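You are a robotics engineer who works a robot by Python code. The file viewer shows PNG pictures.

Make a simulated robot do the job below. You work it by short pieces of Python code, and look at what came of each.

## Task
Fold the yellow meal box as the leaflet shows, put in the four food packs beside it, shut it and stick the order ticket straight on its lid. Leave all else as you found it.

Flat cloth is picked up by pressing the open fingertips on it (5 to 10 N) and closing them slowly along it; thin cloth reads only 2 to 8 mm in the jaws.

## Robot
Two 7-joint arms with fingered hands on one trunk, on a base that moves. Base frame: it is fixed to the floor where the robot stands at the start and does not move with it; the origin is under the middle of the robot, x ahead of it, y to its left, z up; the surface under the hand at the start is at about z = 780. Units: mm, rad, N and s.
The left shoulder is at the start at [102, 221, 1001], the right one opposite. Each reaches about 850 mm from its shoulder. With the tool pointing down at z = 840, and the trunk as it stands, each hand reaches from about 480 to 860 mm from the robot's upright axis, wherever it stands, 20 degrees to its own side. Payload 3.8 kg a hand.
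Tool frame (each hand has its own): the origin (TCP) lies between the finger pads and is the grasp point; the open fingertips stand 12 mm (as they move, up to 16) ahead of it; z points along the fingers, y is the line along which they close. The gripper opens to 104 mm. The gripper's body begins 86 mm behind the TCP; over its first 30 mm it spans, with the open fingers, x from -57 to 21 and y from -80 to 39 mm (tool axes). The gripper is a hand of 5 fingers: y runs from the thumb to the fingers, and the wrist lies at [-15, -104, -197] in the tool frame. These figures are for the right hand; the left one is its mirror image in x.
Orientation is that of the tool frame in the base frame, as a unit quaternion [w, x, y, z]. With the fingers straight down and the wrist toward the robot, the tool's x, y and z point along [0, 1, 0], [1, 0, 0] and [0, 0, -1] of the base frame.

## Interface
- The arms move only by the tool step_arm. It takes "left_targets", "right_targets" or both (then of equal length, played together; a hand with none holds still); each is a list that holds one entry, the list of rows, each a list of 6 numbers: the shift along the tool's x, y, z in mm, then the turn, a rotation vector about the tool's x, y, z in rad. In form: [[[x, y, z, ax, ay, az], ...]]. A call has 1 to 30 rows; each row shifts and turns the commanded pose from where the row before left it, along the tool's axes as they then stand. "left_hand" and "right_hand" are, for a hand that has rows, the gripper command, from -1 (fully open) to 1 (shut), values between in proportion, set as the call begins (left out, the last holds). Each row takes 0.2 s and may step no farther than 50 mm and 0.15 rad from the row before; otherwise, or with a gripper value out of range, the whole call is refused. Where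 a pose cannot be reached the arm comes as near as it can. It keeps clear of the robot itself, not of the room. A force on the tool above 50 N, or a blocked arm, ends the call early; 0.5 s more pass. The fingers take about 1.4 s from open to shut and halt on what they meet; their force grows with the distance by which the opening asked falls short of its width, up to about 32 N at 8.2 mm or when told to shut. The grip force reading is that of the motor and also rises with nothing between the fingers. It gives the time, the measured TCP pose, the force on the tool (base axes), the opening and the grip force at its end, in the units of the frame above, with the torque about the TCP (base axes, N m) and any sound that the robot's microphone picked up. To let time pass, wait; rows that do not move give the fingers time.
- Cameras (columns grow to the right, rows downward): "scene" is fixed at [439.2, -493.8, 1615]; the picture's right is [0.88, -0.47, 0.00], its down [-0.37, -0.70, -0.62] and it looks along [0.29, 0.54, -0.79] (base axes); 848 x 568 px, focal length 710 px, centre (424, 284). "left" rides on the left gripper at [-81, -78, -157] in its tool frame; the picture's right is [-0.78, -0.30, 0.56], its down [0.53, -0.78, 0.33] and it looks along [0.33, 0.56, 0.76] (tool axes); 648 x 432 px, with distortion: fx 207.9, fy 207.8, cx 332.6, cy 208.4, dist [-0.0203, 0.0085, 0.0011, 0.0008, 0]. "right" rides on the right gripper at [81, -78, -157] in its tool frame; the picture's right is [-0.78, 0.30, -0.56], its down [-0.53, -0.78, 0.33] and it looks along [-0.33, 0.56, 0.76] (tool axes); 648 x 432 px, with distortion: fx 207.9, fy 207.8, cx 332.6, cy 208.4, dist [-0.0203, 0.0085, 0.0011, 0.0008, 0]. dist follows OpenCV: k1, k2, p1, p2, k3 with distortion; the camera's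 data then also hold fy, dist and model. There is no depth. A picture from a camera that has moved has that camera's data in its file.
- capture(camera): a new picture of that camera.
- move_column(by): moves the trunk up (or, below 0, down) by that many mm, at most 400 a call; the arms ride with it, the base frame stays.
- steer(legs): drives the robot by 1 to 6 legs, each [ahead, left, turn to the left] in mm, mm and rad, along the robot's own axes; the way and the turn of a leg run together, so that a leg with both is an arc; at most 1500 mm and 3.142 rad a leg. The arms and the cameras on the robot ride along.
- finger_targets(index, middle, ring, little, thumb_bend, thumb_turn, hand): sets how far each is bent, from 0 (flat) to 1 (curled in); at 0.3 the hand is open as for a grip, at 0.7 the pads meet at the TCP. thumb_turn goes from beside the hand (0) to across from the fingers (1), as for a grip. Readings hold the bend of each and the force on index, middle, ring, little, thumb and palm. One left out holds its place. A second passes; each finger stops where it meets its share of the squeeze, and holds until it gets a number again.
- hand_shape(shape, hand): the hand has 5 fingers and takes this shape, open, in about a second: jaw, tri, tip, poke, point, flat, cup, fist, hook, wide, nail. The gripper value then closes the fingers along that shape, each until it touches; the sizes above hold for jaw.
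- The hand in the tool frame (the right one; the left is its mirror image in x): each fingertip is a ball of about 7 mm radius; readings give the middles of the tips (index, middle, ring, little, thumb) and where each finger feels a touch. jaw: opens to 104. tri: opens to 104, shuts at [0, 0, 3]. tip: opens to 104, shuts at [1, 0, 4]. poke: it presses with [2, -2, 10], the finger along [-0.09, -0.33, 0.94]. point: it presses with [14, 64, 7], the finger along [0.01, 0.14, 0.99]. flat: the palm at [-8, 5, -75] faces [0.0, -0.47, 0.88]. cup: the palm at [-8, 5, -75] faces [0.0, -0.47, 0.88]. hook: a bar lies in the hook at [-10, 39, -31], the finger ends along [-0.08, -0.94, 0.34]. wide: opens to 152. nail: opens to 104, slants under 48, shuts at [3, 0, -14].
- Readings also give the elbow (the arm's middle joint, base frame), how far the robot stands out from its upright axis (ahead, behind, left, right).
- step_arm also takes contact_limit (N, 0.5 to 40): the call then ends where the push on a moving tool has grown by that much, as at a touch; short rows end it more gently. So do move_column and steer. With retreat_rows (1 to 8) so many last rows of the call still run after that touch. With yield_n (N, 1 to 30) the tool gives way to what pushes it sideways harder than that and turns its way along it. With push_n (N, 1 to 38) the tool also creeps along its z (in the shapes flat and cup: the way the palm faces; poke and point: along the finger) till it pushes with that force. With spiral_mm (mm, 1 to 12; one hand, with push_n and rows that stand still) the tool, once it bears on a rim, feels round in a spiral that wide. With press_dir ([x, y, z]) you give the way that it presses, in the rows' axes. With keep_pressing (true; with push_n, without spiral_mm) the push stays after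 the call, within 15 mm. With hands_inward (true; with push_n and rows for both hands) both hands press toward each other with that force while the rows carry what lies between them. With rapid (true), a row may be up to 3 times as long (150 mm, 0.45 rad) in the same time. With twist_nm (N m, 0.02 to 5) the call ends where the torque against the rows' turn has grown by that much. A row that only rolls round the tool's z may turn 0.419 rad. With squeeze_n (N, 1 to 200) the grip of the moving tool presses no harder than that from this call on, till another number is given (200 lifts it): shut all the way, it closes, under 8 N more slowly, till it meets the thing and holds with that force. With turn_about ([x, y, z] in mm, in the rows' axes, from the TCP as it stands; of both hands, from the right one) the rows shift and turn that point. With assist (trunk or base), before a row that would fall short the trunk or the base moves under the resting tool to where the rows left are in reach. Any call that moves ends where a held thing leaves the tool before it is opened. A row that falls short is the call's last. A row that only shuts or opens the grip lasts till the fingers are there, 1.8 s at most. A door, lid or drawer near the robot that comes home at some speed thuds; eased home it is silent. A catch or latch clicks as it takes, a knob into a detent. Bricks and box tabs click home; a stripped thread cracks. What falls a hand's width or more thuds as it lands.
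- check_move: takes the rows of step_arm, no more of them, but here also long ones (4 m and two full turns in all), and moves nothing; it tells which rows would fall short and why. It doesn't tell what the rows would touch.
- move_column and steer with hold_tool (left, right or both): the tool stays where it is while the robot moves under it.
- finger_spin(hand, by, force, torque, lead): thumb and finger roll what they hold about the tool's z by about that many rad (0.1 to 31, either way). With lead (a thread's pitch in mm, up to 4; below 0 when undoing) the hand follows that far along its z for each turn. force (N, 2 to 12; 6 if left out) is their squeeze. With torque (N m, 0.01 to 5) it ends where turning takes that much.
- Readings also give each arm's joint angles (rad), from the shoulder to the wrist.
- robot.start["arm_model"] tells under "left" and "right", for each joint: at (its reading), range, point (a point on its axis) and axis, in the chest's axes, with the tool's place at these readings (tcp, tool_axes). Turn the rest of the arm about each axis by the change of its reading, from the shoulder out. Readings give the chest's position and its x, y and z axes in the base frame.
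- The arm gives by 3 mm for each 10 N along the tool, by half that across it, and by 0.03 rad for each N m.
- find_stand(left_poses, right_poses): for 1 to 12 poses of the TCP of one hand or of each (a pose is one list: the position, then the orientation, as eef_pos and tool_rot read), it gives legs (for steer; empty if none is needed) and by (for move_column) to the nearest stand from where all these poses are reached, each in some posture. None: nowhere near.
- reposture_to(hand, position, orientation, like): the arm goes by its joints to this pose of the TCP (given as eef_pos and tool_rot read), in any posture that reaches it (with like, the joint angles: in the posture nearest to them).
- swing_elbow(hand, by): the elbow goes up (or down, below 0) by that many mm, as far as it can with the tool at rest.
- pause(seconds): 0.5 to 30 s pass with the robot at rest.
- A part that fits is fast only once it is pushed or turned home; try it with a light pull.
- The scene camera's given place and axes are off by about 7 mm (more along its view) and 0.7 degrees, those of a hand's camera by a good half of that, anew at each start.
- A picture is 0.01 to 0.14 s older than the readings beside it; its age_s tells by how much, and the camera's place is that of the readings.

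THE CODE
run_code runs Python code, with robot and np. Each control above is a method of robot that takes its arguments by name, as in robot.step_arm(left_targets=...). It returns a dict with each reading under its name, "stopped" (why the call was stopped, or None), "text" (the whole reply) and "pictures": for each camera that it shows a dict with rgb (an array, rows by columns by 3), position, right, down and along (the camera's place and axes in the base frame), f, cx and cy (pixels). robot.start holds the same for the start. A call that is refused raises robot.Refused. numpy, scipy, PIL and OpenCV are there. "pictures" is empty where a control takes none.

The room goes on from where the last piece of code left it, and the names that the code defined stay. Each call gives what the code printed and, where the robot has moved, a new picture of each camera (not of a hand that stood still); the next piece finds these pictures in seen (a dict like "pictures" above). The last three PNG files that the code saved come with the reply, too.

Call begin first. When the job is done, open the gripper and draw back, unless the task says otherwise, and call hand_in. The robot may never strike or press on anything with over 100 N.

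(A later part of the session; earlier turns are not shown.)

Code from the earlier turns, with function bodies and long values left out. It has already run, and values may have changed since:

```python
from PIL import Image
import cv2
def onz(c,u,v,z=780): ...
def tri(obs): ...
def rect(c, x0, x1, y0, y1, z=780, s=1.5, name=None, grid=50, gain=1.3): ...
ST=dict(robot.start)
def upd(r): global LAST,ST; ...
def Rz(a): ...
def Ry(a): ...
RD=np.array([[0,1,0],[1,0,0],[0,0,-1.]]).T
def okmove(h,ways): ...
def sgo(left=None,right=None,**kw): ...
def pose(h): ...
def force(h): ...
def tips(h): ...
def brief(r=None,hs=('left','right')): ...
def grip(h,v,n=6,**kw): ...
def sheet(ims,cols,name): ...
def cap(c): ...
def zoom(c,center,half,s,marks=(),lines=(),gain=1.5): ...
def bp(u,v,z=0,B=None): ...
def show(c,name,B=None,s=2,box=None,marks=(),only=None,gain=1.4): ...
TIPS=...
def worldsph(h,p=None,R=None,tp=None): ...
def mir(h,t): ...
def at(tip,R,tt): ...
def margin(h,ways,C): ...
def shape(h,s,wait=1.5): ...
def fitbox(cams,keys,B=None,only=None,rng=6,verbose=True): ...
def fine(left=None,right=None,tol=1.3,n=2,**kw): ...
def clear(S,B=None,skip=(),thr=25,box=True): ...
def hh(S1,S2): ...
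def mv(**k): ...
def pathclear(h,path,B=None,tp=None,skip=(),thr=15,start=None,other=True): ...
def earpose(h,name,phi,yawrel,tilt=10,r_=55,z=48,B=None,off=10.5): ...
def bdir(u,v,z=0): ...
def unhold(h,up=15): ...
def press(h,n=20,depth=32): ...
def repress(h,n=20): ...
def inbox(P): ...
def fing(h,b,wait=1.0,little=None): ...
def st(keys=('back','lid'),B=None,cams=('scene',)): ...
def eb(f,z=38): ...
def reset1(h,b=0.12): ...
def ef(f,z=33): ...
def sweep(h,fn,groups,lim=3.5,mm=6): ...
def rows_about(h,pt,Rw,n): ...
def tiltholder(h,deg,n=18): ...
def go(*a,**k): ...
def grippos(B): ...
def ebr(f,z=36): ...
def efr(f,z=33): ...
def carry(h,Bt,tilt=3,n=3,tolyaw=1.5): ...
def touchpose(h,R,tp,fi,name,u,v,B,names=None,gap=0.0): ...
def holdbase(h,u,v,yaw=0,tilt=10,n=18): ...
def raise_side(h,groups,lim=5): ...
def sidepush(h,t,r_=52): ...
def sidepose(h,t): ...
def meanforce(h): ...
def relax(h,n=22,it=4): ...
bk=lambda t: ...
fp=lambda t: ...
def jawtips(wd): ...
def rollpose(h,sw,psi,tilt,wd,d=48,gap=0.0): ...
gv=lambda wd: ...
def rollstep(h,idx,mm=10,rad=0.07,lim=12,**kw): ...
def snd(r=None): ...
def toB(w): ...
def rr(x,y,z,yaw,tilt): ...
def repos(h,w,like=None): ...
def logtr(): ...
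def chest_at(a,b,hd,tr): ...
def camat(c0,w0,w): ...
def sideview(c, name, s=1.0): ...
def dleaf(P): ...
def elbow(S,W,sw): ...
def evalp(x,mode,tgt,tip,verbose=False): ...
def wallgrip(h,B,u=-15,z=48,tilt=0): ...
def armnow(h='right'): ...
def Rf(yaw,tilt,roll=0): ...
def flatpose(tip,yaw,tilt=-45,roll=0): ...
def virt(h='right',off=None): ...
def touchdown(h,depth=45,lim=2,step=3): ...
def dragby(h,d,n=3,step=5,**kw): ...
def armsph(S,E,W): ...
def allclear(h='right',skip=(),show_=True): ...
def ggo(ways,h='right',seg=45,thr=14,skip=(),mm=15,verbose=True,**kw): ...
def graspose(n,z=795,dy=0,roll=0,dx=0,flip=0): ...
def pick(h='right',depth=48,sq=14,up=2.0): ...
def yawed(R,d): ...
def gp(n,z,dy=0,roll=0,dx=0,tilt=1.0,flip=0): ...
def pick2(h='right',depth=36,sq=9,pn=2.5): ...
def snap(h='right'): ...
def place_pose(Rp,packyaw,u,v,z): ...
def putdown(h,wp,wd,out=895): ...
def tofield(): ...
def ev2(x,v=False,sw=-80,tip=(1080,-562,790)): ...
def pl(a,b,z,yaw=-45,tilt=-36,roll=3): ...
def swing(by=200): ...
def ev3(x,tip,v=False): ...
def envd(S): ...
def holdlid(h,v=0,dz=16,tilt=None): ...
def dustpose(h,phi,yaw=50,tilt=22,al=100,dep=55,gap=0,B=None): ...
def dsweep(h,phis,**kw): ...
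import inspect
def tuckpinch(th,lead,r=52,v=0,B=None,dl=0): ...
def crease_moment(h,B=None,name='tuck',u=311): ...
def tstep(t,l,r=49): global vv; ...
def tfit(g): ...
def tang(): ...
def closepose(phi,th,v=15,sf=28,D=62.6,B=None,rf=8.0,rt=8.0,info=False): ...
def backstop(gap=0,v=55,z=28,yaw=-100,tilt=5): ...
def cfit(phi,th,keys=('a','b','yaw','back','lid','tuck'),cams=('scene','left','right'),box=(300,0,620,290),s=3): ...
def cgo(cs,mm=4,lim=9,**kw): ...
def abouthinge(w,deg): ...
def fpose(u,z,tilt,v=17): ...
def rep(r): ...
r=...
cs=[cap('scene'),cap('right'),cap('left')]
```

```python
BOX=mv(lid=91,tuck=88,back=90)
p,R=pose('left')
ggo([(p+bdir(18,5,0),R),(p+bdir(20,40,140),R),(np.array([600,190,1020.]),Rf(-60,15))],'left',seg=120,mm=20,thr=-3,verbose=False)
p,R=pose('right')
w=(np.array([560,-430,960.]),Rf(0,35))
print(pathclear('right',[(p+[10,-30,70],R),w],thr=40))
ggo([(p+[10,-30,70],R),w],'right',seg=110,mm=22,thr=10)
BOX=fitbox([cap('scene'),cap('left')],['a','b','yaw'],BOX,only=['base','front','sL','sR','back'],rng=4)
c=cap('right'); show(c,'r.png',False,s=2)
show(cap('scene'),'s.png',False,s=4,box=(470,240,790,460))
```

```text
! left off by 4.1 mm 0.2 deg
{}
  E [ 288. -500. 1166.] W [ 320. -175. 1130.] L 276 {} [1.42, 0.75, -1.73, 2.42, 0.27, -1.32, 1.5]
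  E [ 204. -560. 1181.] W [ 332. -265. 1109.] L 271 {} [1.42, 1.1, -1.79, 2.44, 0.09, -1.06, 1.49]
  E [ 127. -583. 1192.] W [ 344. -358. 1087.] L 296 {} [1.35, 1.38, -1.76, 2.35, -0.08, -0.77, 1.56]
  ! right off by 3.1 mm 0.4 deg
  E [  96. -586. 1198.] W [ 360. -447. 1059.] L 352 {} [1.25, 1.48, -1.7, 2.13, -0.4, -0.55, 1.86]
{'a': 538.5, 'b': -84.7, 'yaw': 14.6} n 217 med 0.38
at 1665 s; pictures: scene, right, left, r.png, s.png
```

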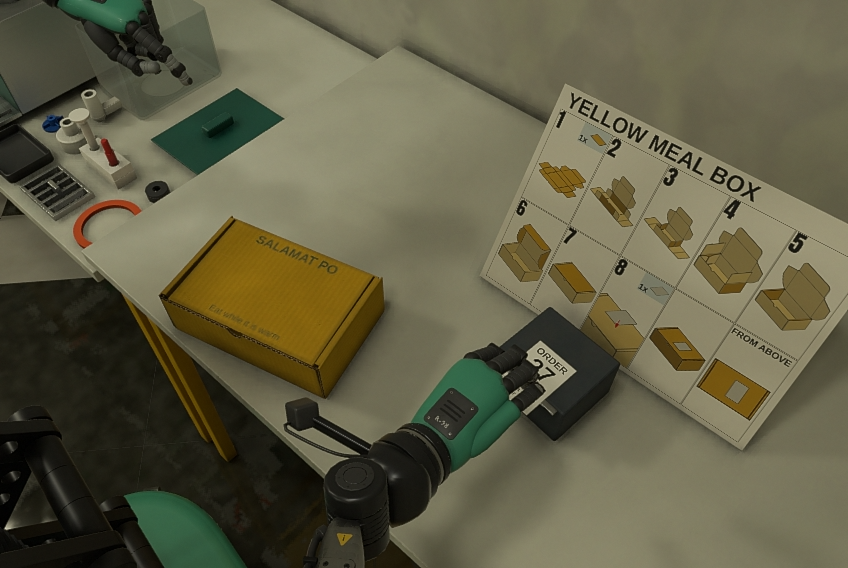

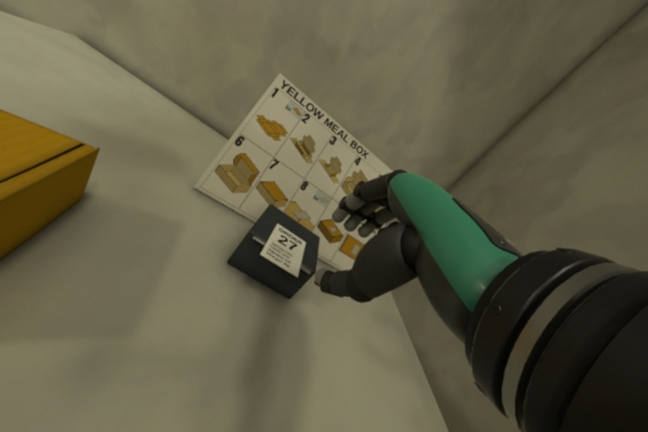

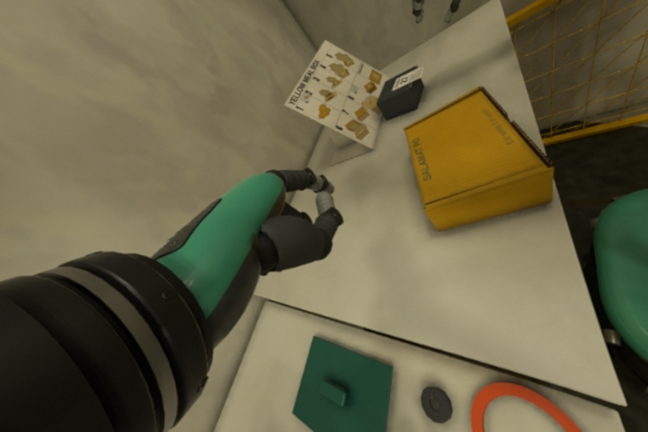

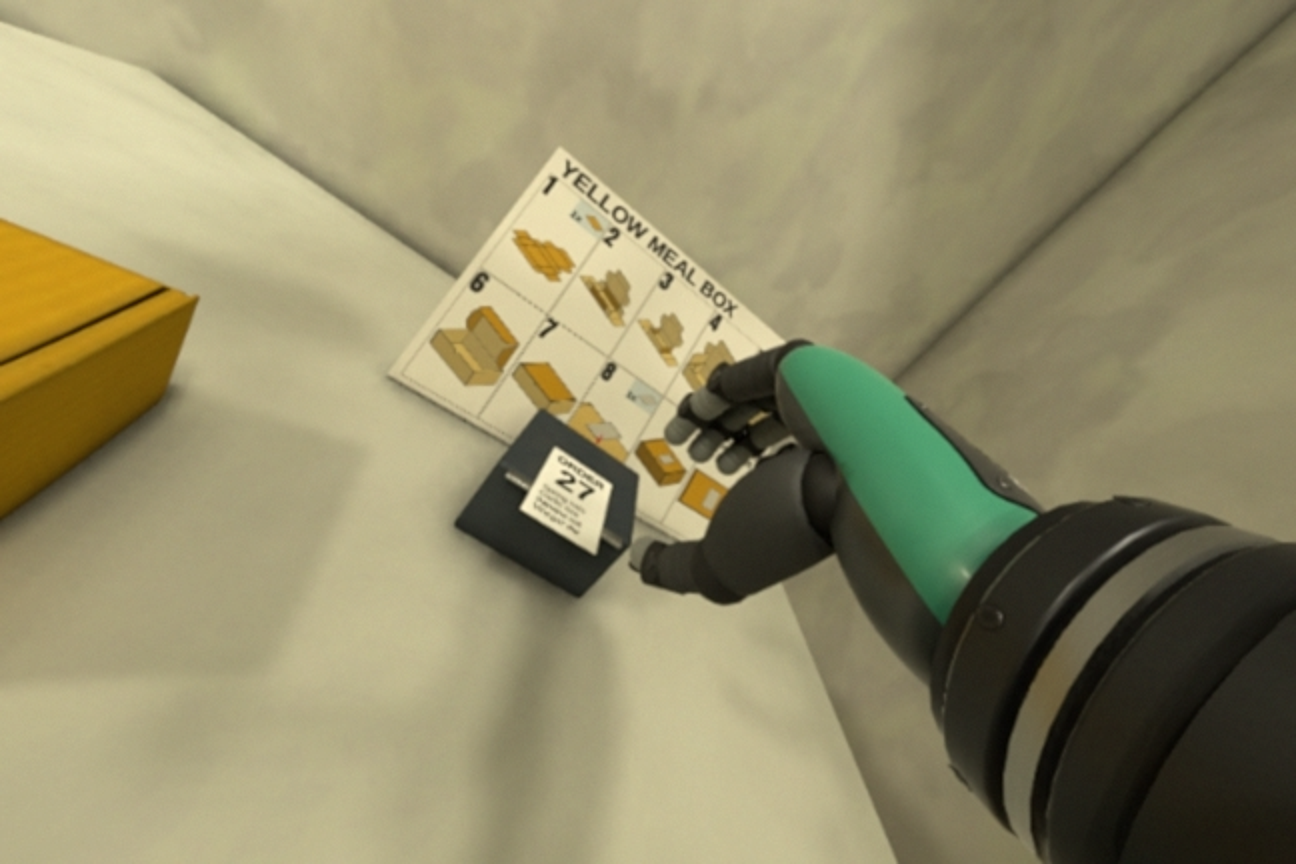

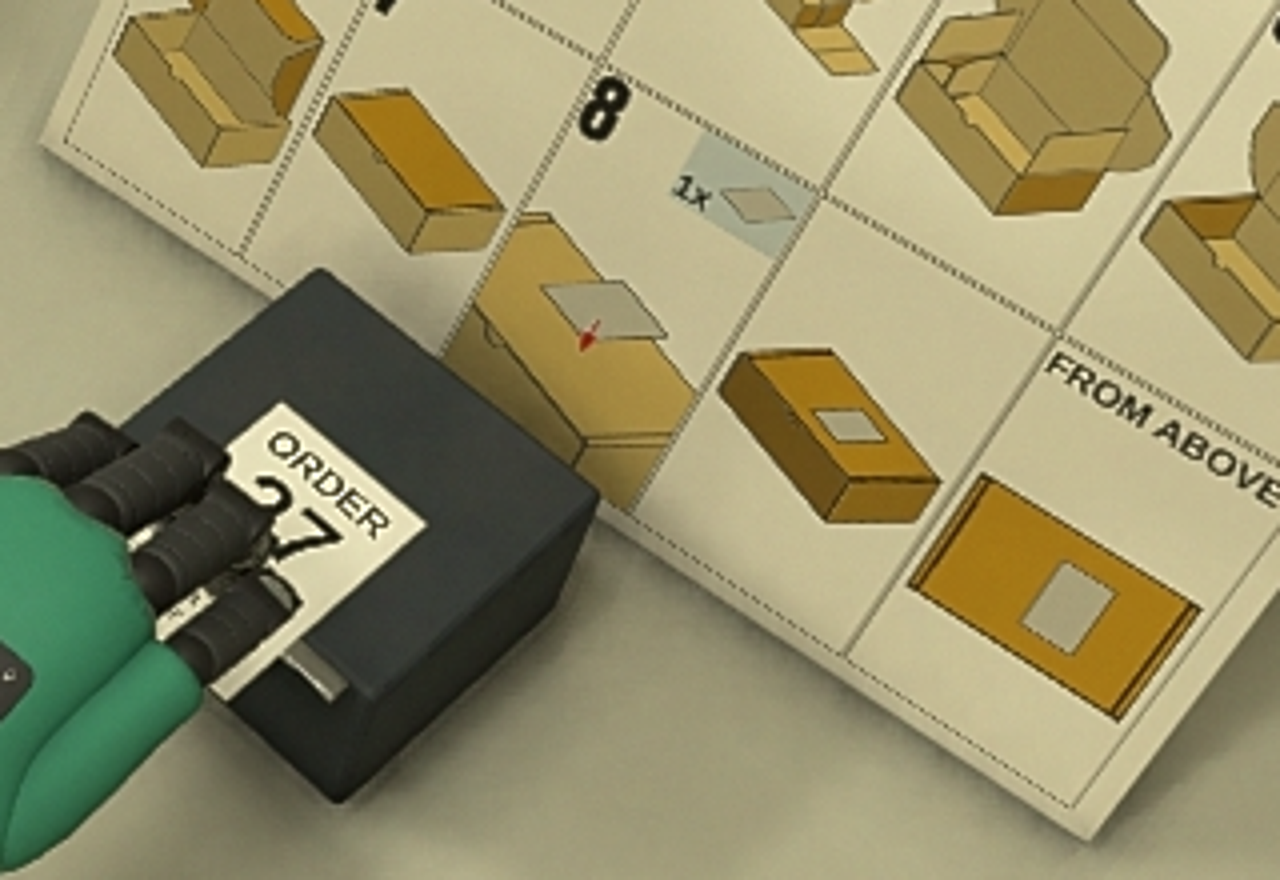

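```python
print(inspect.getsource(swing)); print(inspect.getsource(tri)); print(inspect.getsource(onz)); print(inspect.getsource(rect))
cs=[cap('scene') for i in range(6)]
avg=np.mean([c['rgb'].astype(float) for c in cs],0); csc=dict(cs[0],rgb=avg)
S=12; x0,y0=690,350
im=np.array(Image.fromarray(np.clip(avg[y0:y0+80,x0:x0+90]*1.4,0,255).astype(np.uint8)).resize((90*S,80*S),Image.BICUBIC))
Image.fromarray(im).save('a.png')
swing('right',-120)
allclear('right')
```

```text
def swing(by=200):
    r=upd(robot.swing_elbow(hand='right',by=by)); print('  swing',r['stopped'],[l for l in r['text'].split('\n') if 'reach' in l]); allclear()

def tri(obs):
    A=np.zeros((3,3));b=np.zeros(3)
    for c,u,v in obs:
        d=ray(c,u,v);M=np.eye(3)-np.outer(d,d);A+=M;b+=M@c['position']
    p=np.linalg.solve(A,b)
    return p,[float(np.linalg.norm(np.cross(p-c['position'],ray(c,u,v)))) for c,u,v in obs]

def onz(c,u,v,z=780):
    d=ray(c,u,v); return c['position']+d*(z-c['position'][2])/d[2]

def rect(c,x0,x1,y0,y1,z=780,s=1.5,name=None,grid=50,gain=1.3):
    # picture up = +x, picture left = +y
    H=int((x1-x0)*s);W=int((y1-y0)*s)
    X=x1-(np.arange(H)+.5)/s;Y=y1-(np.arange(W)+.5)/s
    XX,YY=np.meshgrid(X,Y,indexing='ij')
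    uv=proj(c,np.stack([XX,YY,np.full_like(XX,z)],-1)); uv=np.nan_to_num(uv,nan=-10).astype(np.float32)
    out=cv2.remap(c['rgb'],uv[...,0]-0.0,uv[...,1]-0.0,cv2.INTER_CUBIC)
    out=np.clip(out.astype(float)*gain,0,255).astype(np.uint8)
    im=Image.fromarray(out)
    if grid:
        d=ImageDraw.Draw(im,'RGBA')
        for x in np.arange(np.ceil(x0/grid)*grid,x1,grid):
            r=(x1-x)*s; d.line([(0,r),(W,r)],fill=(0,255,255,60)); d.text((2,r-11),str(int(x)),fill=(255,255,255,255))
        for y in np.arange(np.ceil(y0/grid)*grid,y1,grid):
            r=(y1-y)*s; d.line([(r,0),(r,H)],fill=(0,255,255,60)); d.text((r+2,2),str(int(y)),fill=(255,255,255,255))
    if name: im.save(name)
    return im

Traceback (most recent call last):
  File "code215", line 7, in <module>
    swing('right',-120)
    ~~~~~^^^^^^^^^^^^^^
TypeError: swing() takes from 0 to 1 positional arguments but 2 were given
at 1665 s; pictures: a.png
```

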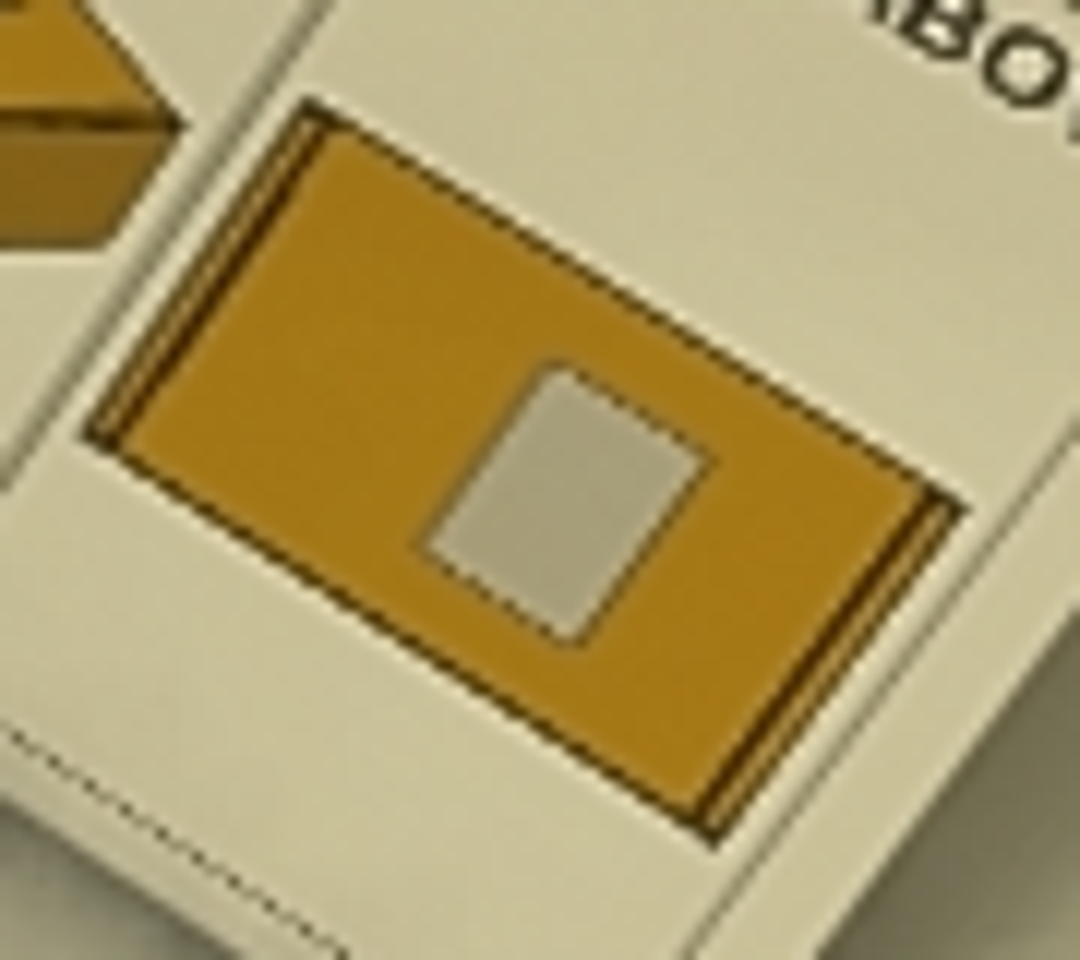

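```python
src=np.float32([[306,100],[964,507],[716,845],[84,437]]); dst=np.float32([[80,125],[80,-125],[-80,-125],[-80,125]])
Hm=cv2.getPerspectiveTransform(src,dst)
tk=cv2.perspectiveTransform(np.float32([[[556,358],[714,458],[572,651],[417,550]]]),Hm)[0]; print(np.round(tk,1),tk.mean(0))
swing(-130)
p,R=pose('right'); w=(np.array([545,-500,925.]),Rf(0,45))
print(pathclear('right',[w],thr=50)); ggo([w],'right',seg=110,mm=20)
cA=cap('right'); cS=cap('scene')
zoom(cA,(250,230),(70,60),7,gain=1.4).save('r.png'); zoom(cS,(550,375),(75,75),6,gain=1.4).save('s.png')
```

```text
[[ 46.4   8.7]
 [ 46.  -51.7]
 [-46.5 -50.4]
 [-45.9  10.4]] [ 2.0022392e-02 -2.0767714e+01]
  swing None []
  E [  46. -544. 1075.] W [ 360. -446. 1060.] L 351 {} [-0.18, 1.06, -0.06, 2.14, 0.13, -0.48, 0.91]
{}
  ! right off by 3.1 mm 0.3 deg
  E [   6. -510. 1041.] W [ 331. -514.  992.] L 401 {} [-0.36, 0.87, 0.13, 1.94, -0.03, -0.07, 0.88]
at 1669 s; pictures: scene, right, r.png, s.png
```

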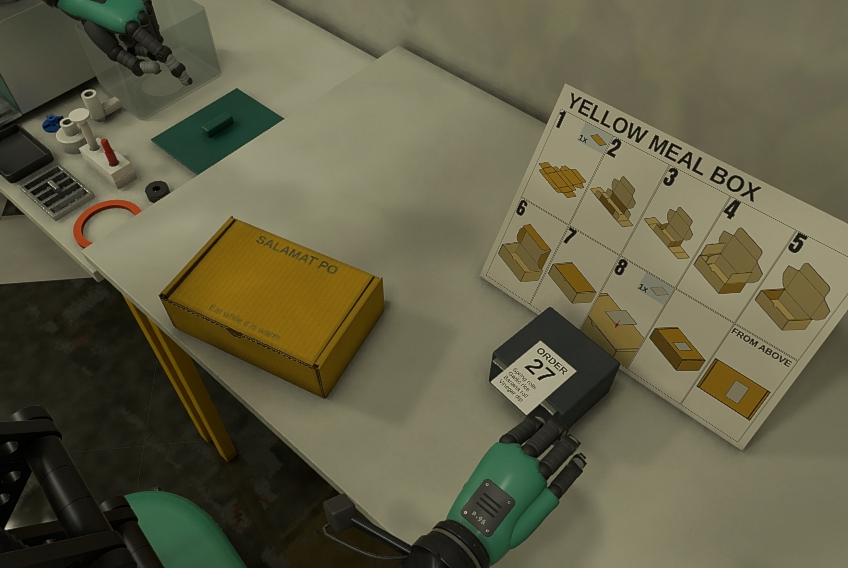

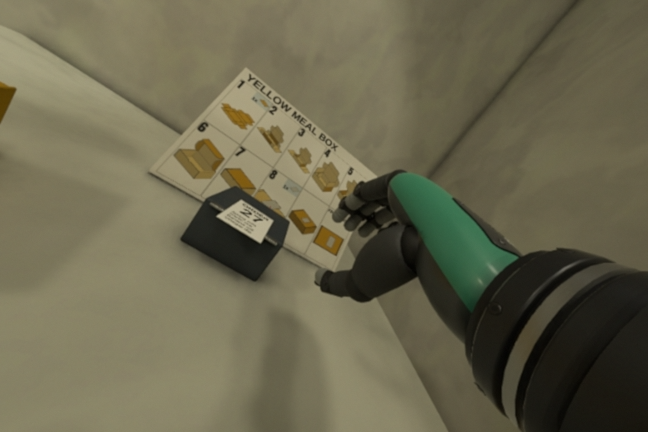

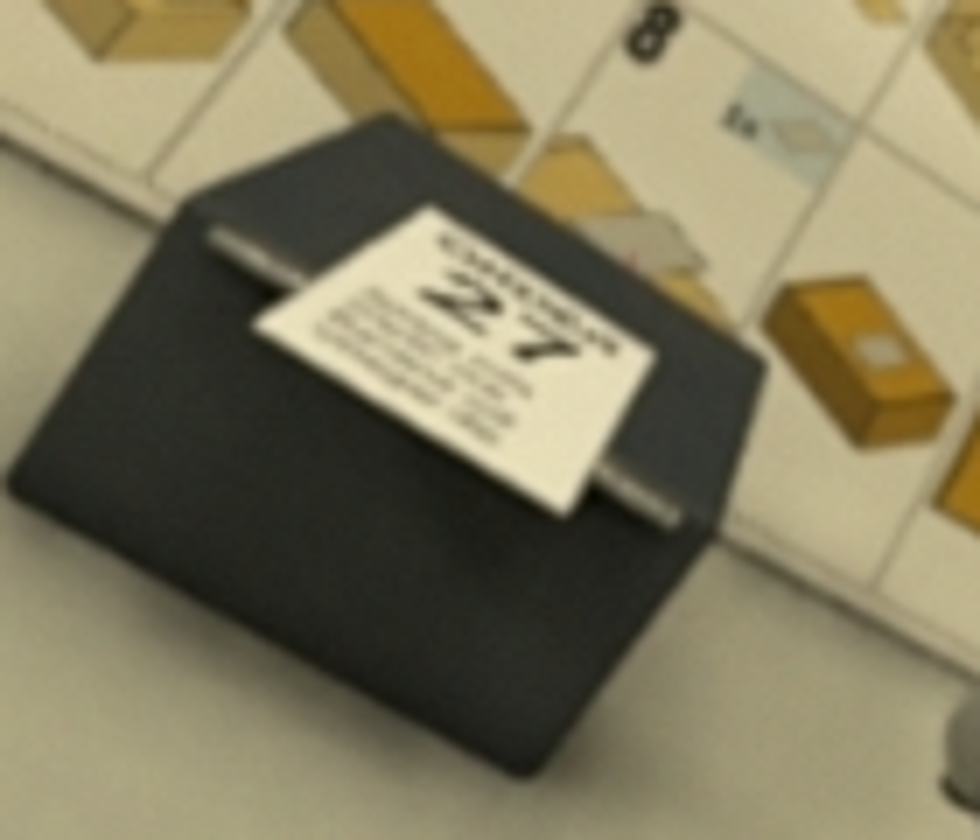

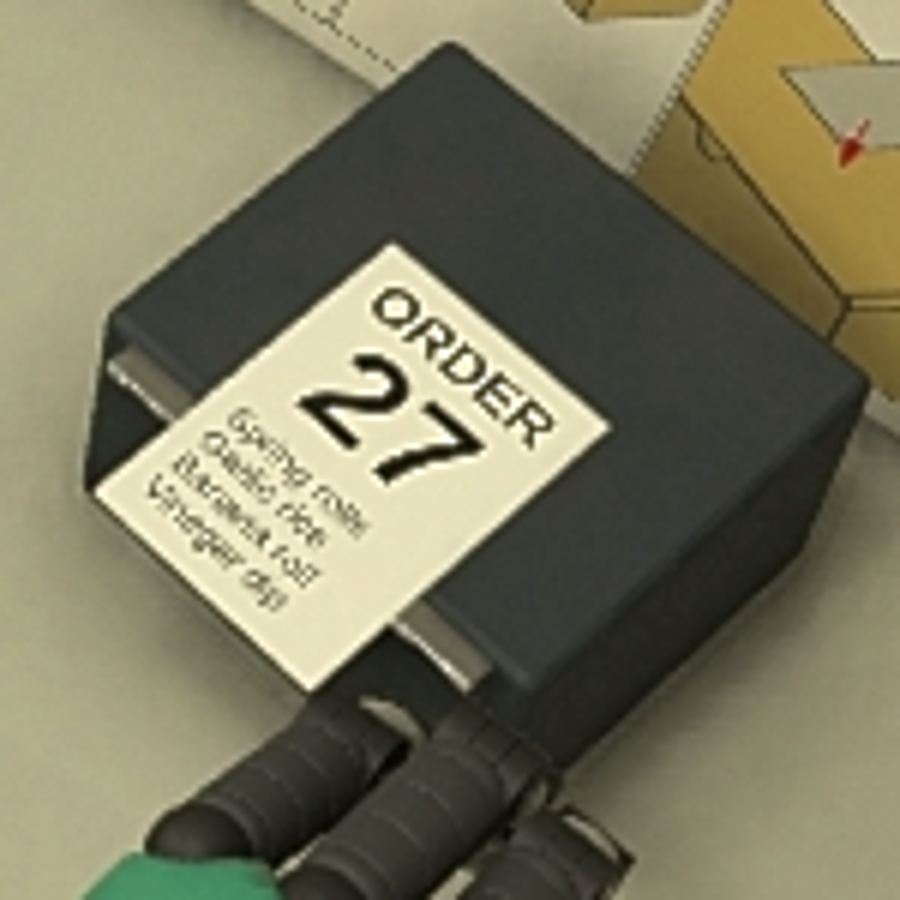

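```python
def zs(x,y,c0,half,s): return (c0[0]-half[0]+x/s-0.5,c0[1]-half[1]+y/s-0.5)
PA=[(430,204),(657,353),(566,520),(250,324),(208,236),(675,526)]
PS=[(392,241),(611,428),(311,694),(92,492),(109,371),(470,690)]
TK=[]
for a,b in zip(PA,PS):
    P,e=tri([(cA,*zs(*a,(250,230),(70,60),7)),(cS,*zs(*b,(550,375),(75,75),6))]); TK.append(P); print(np.round(P,1),np.round(e,1))
TK=np.array(TK)
for z in (853,855,857):
    Q=np.array([onz(cS,*zs(*b,(550,375),(75,75),6),z) for b in PS[:4]]); print(z,np.round(Q[:,:2],1).tolist(),[round(float(np.linalg.norm(Q[i]-Q[(i+1)%4])),1) for i in range(4)])
```

```text
[ 709.7 -403.   857.6] [0.2 0.2]
[ 702.9 -463.1  857.3] [0.4 0.4]
[ 614.3 -453.   855.6] [0.1 0.1]
[ 620.9 -392.6  856.1] [0.4 0.4]
[ 646.7 -376.8  854.1] [0.4 0.4]
[ 637.1 -475.3  853.4] [0.4 0.4]
853 [[712.5, -401.8], [705.4, -462.5], [615.5, -452.6], [622.3, -392.1]] [61.1, 90.4, 60.9, 90.7]
855 [[711.3, -402.4], [704.1, -463.0], [614.5, -453.0], [621.3, -392.7]] [61.0, 90.2, 60.8, 90.5]
857 [[710.0, -403.0], [702.9, -463.4], [613.5, -453.5], [620.4, -393.2]] [60.8, 89.9, 60.6, 90.2]
at 1669 s; pictures: none, as the robot has not moved
```

```python
TKn=np.array([617.3,-423.1,856.0]); TKy=-6.6
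def pickpose(tau=62,d=15,back=0,up=0):
    R=Rz(TKy)@Ry(-tau)@RD; c=TKn+Rz(TKy)@np.array([d-back,0,up]); return at(c,R,[0,0,3.3])
def placepose(tau=62,up=0,u=45,v=-21,zl=79):
    R=Rz(BOX['yaw'])@Ry(-tau)@RD; return at(bp(u,v,zl+up),R,[0,0,78.3])
def pinpose(u=37,v=-21,z=88,yaw=-85,tilt=20):
    R=Rz(BOX['yaw']+yaw)@Ry(-tilt)@RD; return at(bp(u,v,z),R,mir('left',TIPS['point'][0]))
print(np.round(pickpose()[0]),np.round(placepose()[0]))
print('pick',clear(worldsph('right',*pickpose(),jawtips(18)),thr=40)); print('place',clear(worldsph('right',*placepose(),jawtips(2)),thr=40), hh(worldsph('right',*placepose(),jawtips(30)),worldsph('left',*pinpose(),'point')))
for tr in (299,220):
  for a,b,hd in ((90,-70,-8),(40,-70,-8),(40,-150,-8),(20,-120,0),(-10,-70,0),(40,-70,0)):
    C=chest_at(a,b,hd,tr); print(tr,a,b,hd,round(margin('right',[pickpose(back=50),pickpose()],C),2),round(margin('right',[placepose(up=60),placepose(),placepose(tau=35)],C),2),round(margin('left',[pinpose()],C),2))
```

```text
[ 629. -424.  858.] [ 520. -111.  896.]
pick {'ticket': -1, 'printer': 13, 'table': 38}
place {'front': 10, 'lid': 14, 'tuck': 15} 36
299 90 -70 -8 0.65 0.39 0.78
299 40 -70 -8 0.63 0.34 0.92
299 40 -150 -8 0.44 0.13 0.9
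299 20 -120 0 0.49 0.18 0.66
299 -10 -70 0 0.58 0.3 0.47
299 40 -70 0 0.61 0.32 0.77
220 90 -70 -8 0.55 0.17 0.53
220 40 -70 -8 0.61 0.3 0.74
220 40 -150 -8 0.38 0.44 0.76
220 20 -120 0 0.45 0.34 0.91
220 -10 -70 0 0.6 0.35 0.79
220 40 -70 0 0.59 0.21 0.87
at 1669 s; pictures: none, as the robot has not moved
```

```python
shape('right','tri',wait=0.5); grip('right',gv(22),7,squeeze_n=5)
w=pickpose(back=45)
print(okmove('right',[pickpose(back=70,up=20),w,pickpose()]), pathclear('right',[pickpose(back=70,up=20),w],thr=30))
ggo([pickpose(back=70,up=20),w],'right',seg=70,mm=14,thr=8,skip=('h_printer',)); fine(right=w)
print(ST['right_fingertips'],np.round(tips('right'),1)[[0,1,4]].tolist())
cB=cap('right')
outl=lambda P:[(np.array([P[0],P[1],P[2],P[3],P[0]]),(255,0,0))]
zoom(cB,(310,230),(100,80),5,(),outl(TK)+[(TK[4:6],(0,255,255))],gain=1.4).save('r.png')
```

```text
None {'ticket': 15}
  E [   8. -419.  969.] W [ 333. -460.  936.] L 412 {} [-0.28, 0.47, 0.1, 1.89, -0.22, 0.04, 0.69]
  E [  24. -325.  937.] W [ 337. -407.  881.] L 438 {} [-0.24, 0.13, 0.13, 1.78, -0.33, 0.27, 0.49]
  ! right off by 3.1 mm 0.5 deg
  E [  53. -321.  932.] W [ 362. -407.  858.] L 469 {} [-0.14, 0.1, 0.12, 1.63, -0.33, 0.33, 0.46]
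[[9.6, 17.8, 3.9], [-8.9, 17.5, 4.4], [-25.1, -7.0, -55.4], [-37.1, -7.8, -61.1], [-0.1, -18.8, 2.6]] [[596.0, -412.7, 869.5], [594.2, -431.1, 868.9], [576.7, -420.0, 837.8]]
at 1678 s; pictures: scene, right, r.png
```

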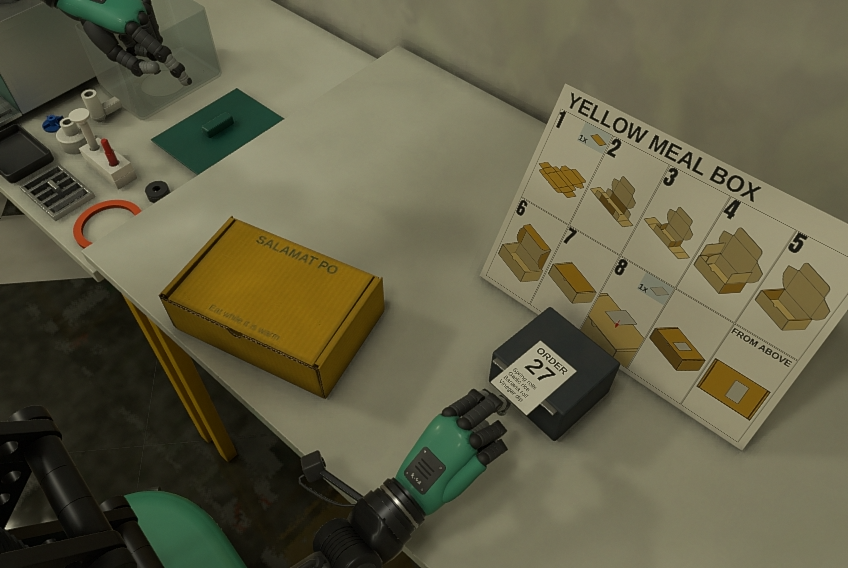

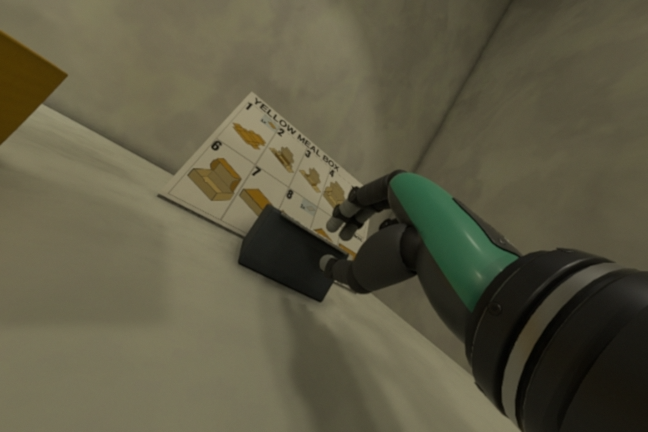

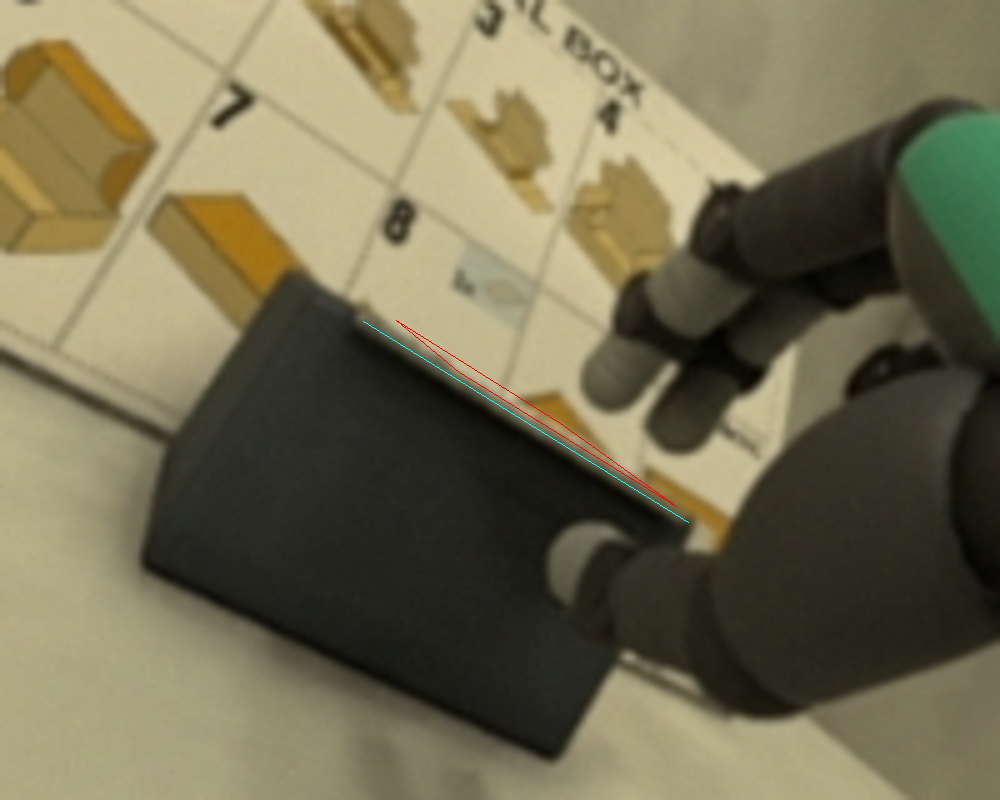

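```python
w=pickpose(up=0.3)
sgo(right=pickpose(back=20,up=0.5),mm=5,contact_limit=2); 
sgo(right=w,mm=3,contact_limit=2); fine(right=w,tol=1.0)
print(np.round(tips('right'),1)[[0,1,4]].tolist())
cB=cap('right'); a=zoom(cB,(320,230),(70,60),5,(),outl(TK),gain=1.4)
r=grip('right',1,8,squeeze_n=5); brief(r,('right',)); print(np.round(tips('right'),1)[[0,1,4]].tolist(),r.get('right_touch'))
cB=cap('right'); b=zoom(cB,(320,230),(70,60),5,(),(),gain=1.4); sheet([a,b],2,'a.png')
zoom(cap('scene'),(535,385),(75,75),6,(),outl(TK),gain=1.4).save('s.png')
```

```text
t 1679.8 stopped: None
  right [ 608.6 -420.5  859. ] z [ 0.88 -0.1  -0.47] y [ 0.46 -0.05  0.88] F [ 0.1 -0.3 -0.9] w 21.2 ff [0.0, 0.1, 0.1, 0.0, 0.1, 0.1]
  > stops so far: 1
t 1681.8 stopped: None
  right [ 629.4 -425.4  858.2] z [ 0.88 -0.1  -0.47] y [ 0.47 -0.05  0.88] F [ 0.  -0.2 -0.4] w 21.2 ff [0.1, 0.1, 0.0, 0.0, 0.0, 0.1]
  > stops so far: 1
[[642.2, -417.2, 872.1], [640.4, -435.6, 871.6], [622.9, -424.7, 840.4]]
t 1684.4 stopped: None
  right [ 629.8 -425.2  859.8] z [ 0.88 -0.1  -0.47] y [ 0.46 -0.05  0.88] F [-0.2 -0.2  1. ] w 0.0 ff [2.5, 4.1, 0.0, 0.1, 5.4, 0.1]
  > stops so far: 1
[[637.0, -418.1, 863.6], [636.0, -433.9, 863.9], [629.4, -425.3, 851.6]] [[8.1, 2.1, 5.4], [-5.2, 4.4, 10.1], None, None, [-0.6, -5.5, -6.8]]
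at 1684 s; pictures: scene, right, a.png, s.png
```

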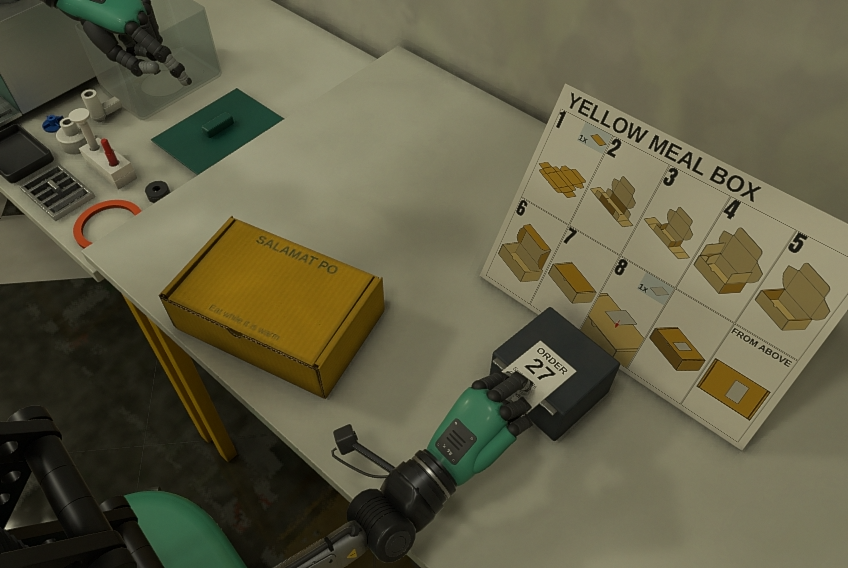

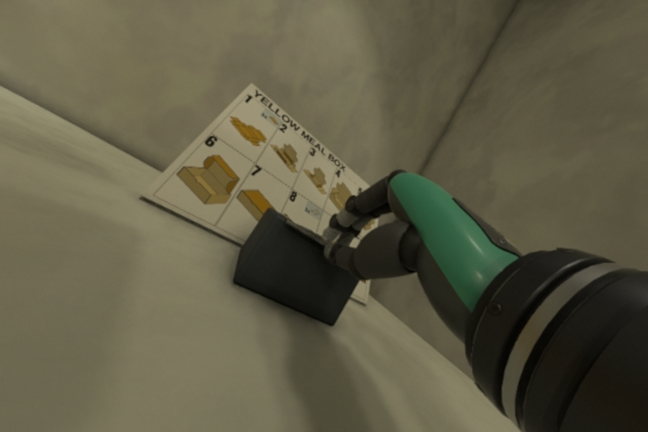

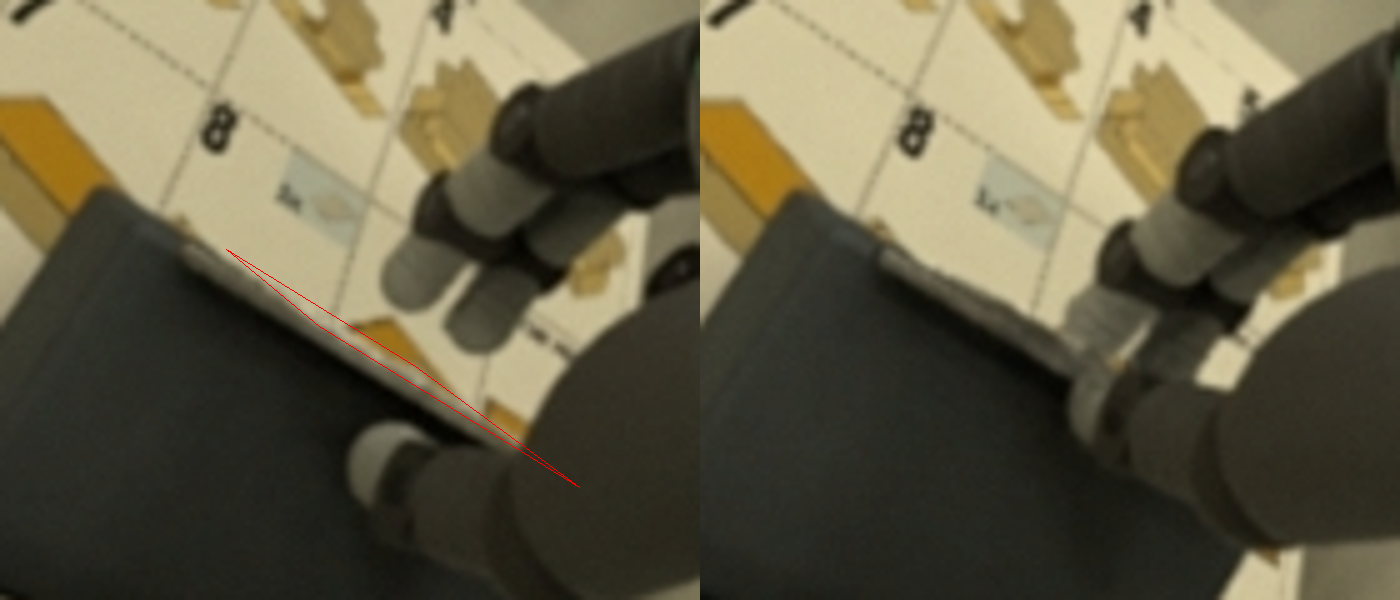

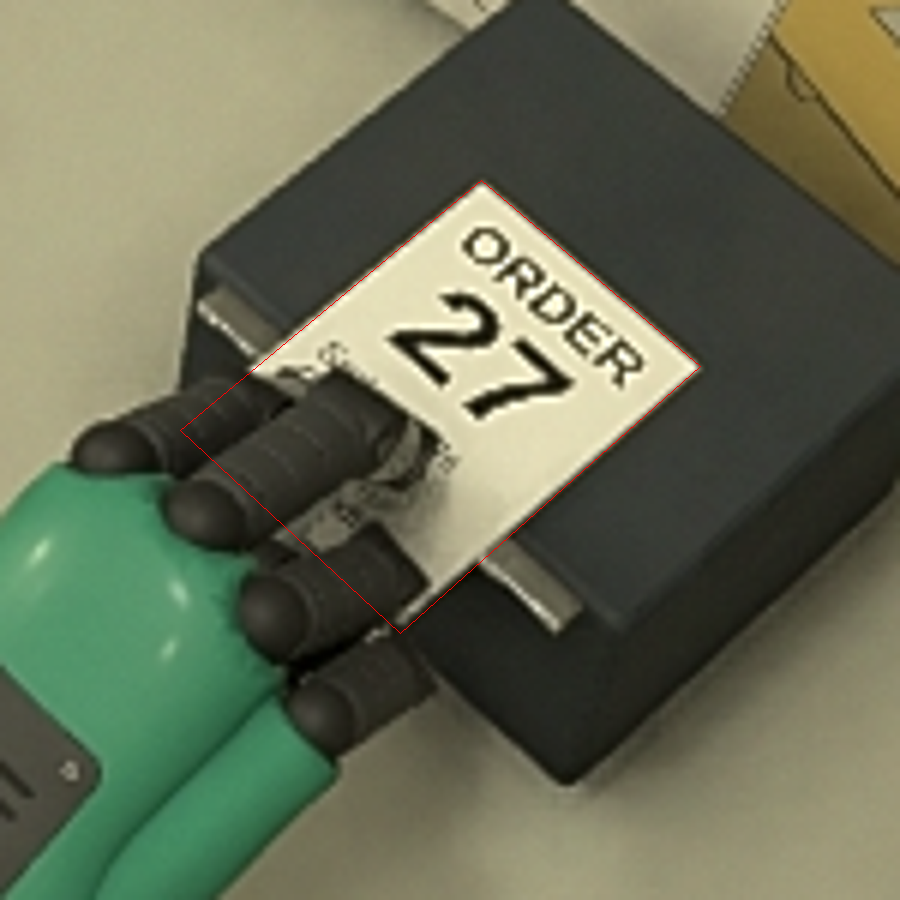

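```python
p0,R0=pose('right')
for dz in (6,15,30):
    r=go(right=(p0+[-dz*0.1,0,dz],R0),mm=2,contact_limit=3,quiet=True); print(dz,r['stopped'],np.round(force('right'),1),r['right_finger forces'],r.get('right_touch'),snd())
    if r['stopped']: break
a=zoom(cap('right'),(320,230),(70,60),5,(),(),gain=1.4); b=zoom(cap('scene'),(535,375),(70,60),5,(),outl(TK),gain=1.4); sheet([a,b],2,'a.png')
zoom(cap('left'),(405,75),(60,50),7,gain=1.4).save('l.png')
```

```text
6 None [0.3 1.  1.4] [2.6, 2.5, 0.1, 0.0, 4.4, 0.0] [[7.9, 2.6, 5.8], [-8.2, 1.6, 6.8], None, None, [0.5, -3.4, -5.2]] []
15 None [0.3 0.4 0.2] [1.7, 2.1, 0.0, 0.0, 3.7, 0.1] [[8.2, 2.1, 5.3], [-8.2, 1.1, 4.8], None, None, [0.0, 0.1, 2.2]] []
30 None [-0.3  0.5  0.5] [1.7, 1.9, 0.0, 0.0, 3.5, 0.0] [[9.2, 0.7, 4.1], [-8.2, 0.3, 3.9], None, None, [-0.5, -0.2, 2.5]] []
at 1689 s; pictures: scene, right, a.png, l.png
```

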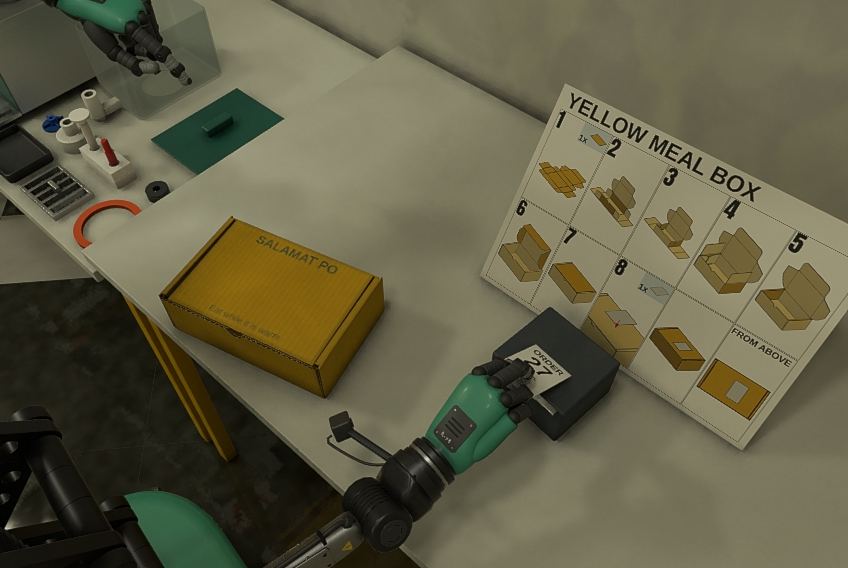

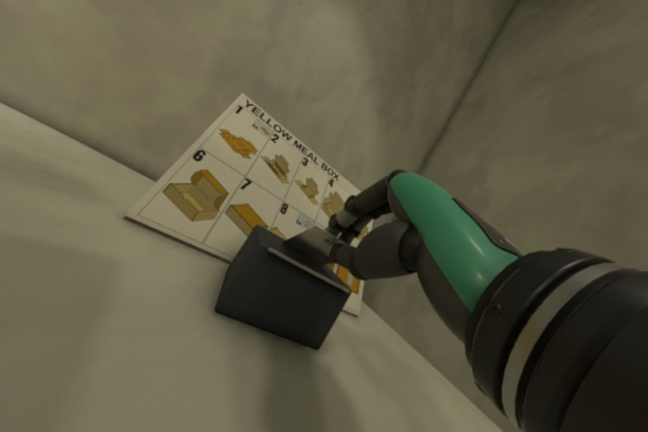

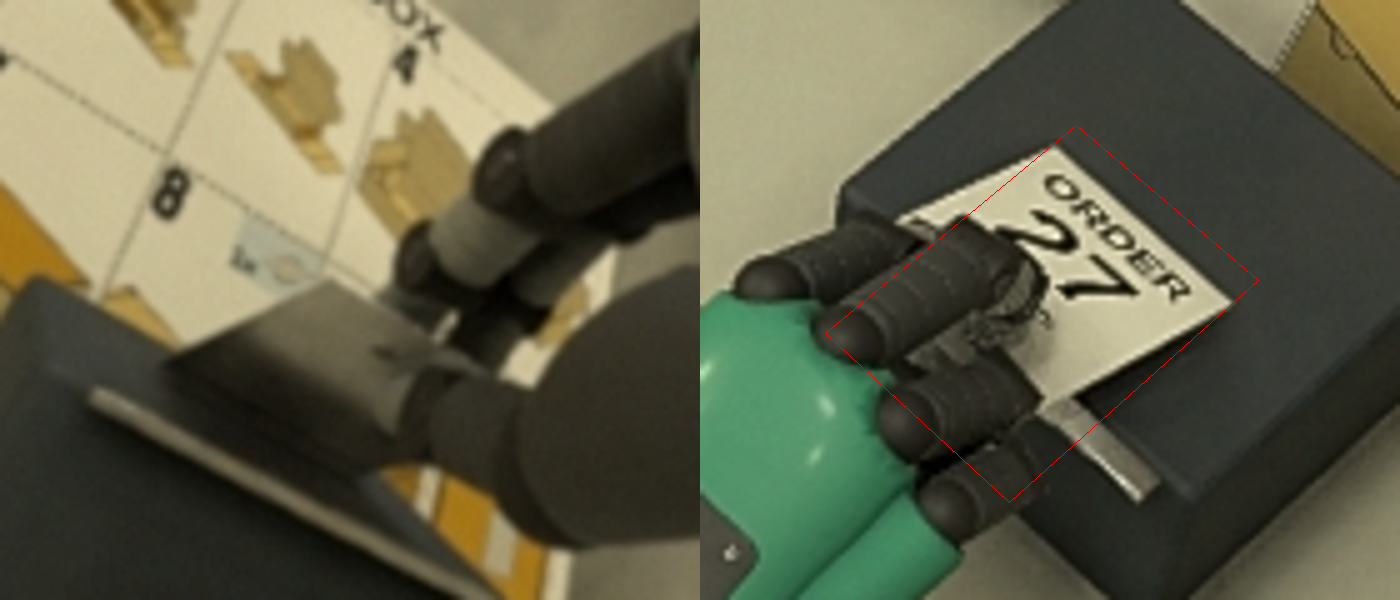

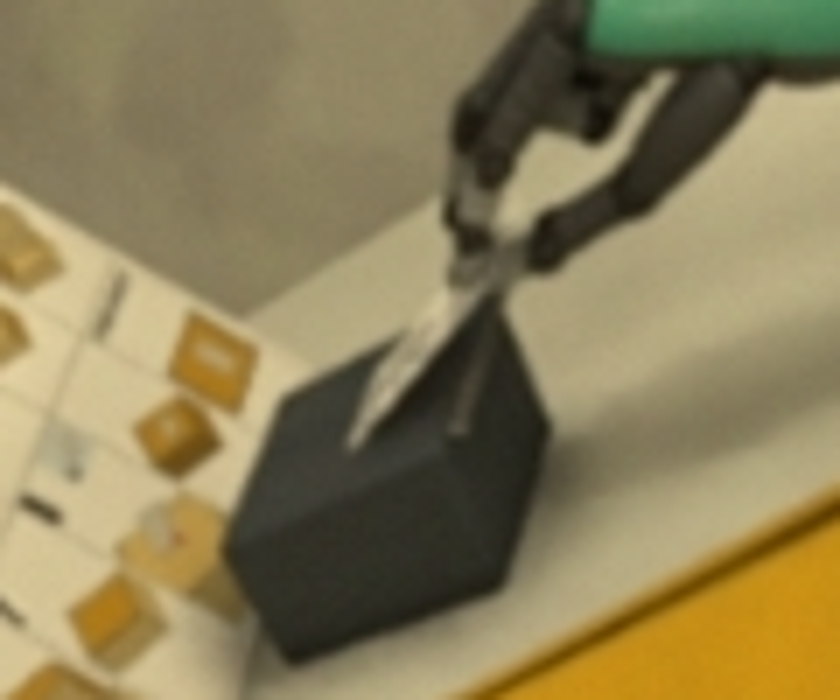

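```python
for dz in (50,75,105):
    r=go(right=(p0+[-dz*0.1,0,dz],R0),mm=5,contact_limit=3,quiet=True); print(dz,r['stopped'],r['right_finger forces'],r.get('right_touch'))
w=placepose(up=45); p,R=pose('right')
way=[(np.array([570,-270,968.]),Rf(5,62)),(w[0]+[0,0,20],w[1]),w]
print(okmove('right',way),pathclear('right',way,thr=30))
ggo(way,'right',seg=90,mm=12,thr=12); fine(right=w)
print(ST['right_finger forces'],ST['right_touch'])
zoom(cap('right'),(320,250),(80,70),6,(),(),gain=1.4).save('r.png')
zoom(cap('scene'),(280,300),(90,80),6,(),(),gain=1.4).save('s.png')
zoom(cap('left'),(470,115),(80,70),6,gain=1.4).save('l.png')
```

```text
50 None [1.7, 1.8, 0.1, 0.0, 3.6, 0.0] [[8.7, 1.5, 3.6], [-8.0, 1.0, 3.4], None, None, [-0.3, 0.0, 3.4]]
75 None [1.7, 1.8, 0.1, 0.1, 3.4, 0.0] [[8.6, 0.8, 4.3], [-8.0, 1.1, 3.2], None, None, [0.6, 0.0, 3.0]]
105 None [1.8, 1.8, 0.0, 0.0, 3.5, 0.0] [[9.2, 0.8, 4.0], [-8.0, 1.2, 3.2], None, None, [-0.5, 0.0, 3.1]]
None {}
  E [  44. -354.  938.] W [ 372. -360.  968.] L 386 {} [-0.16, 0.24, -0.05, 2.0, -0.29, -0.02, 0.51]
  E [  22. -333.  939.] W [ 348. -304.  967.] L 365 {} [-0.24, 0.18, -0.17, 2.09, -0.33, -0.02, 0.45]
  E [   4. -298.  941.] W [ 328. -242.  966.] L 354 {} [-0.31, 0.09, -0.3, 2.13, -0.4, -0.01, 0.36]
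  E [  -8. -273.  945.] W [ 308. -185.  963.] L 357 {} [-0.36, 0.02, -0.45, 2.12, -0.46, 0.01, 0.29]
  E [  -9. -263.  946.] W [ 310. -183.  941.] L 374 {'h_front': 58, 'h_lid': 60, 'h_tuck': 61} [-0.37, -0.01, -0.43, 2.05, -0.46, 0.09, 0.28]
[1.8, 1.9, 0.0, 0.0, 3.5, 0.1] [[8.9, 1.0, 3.7], [-7.8, 0.9, 2.3], None, None, [0.2, -0.4, 3.3]]
at 1703 s; pictures: scene, right, r.png, s.png, l.png
```

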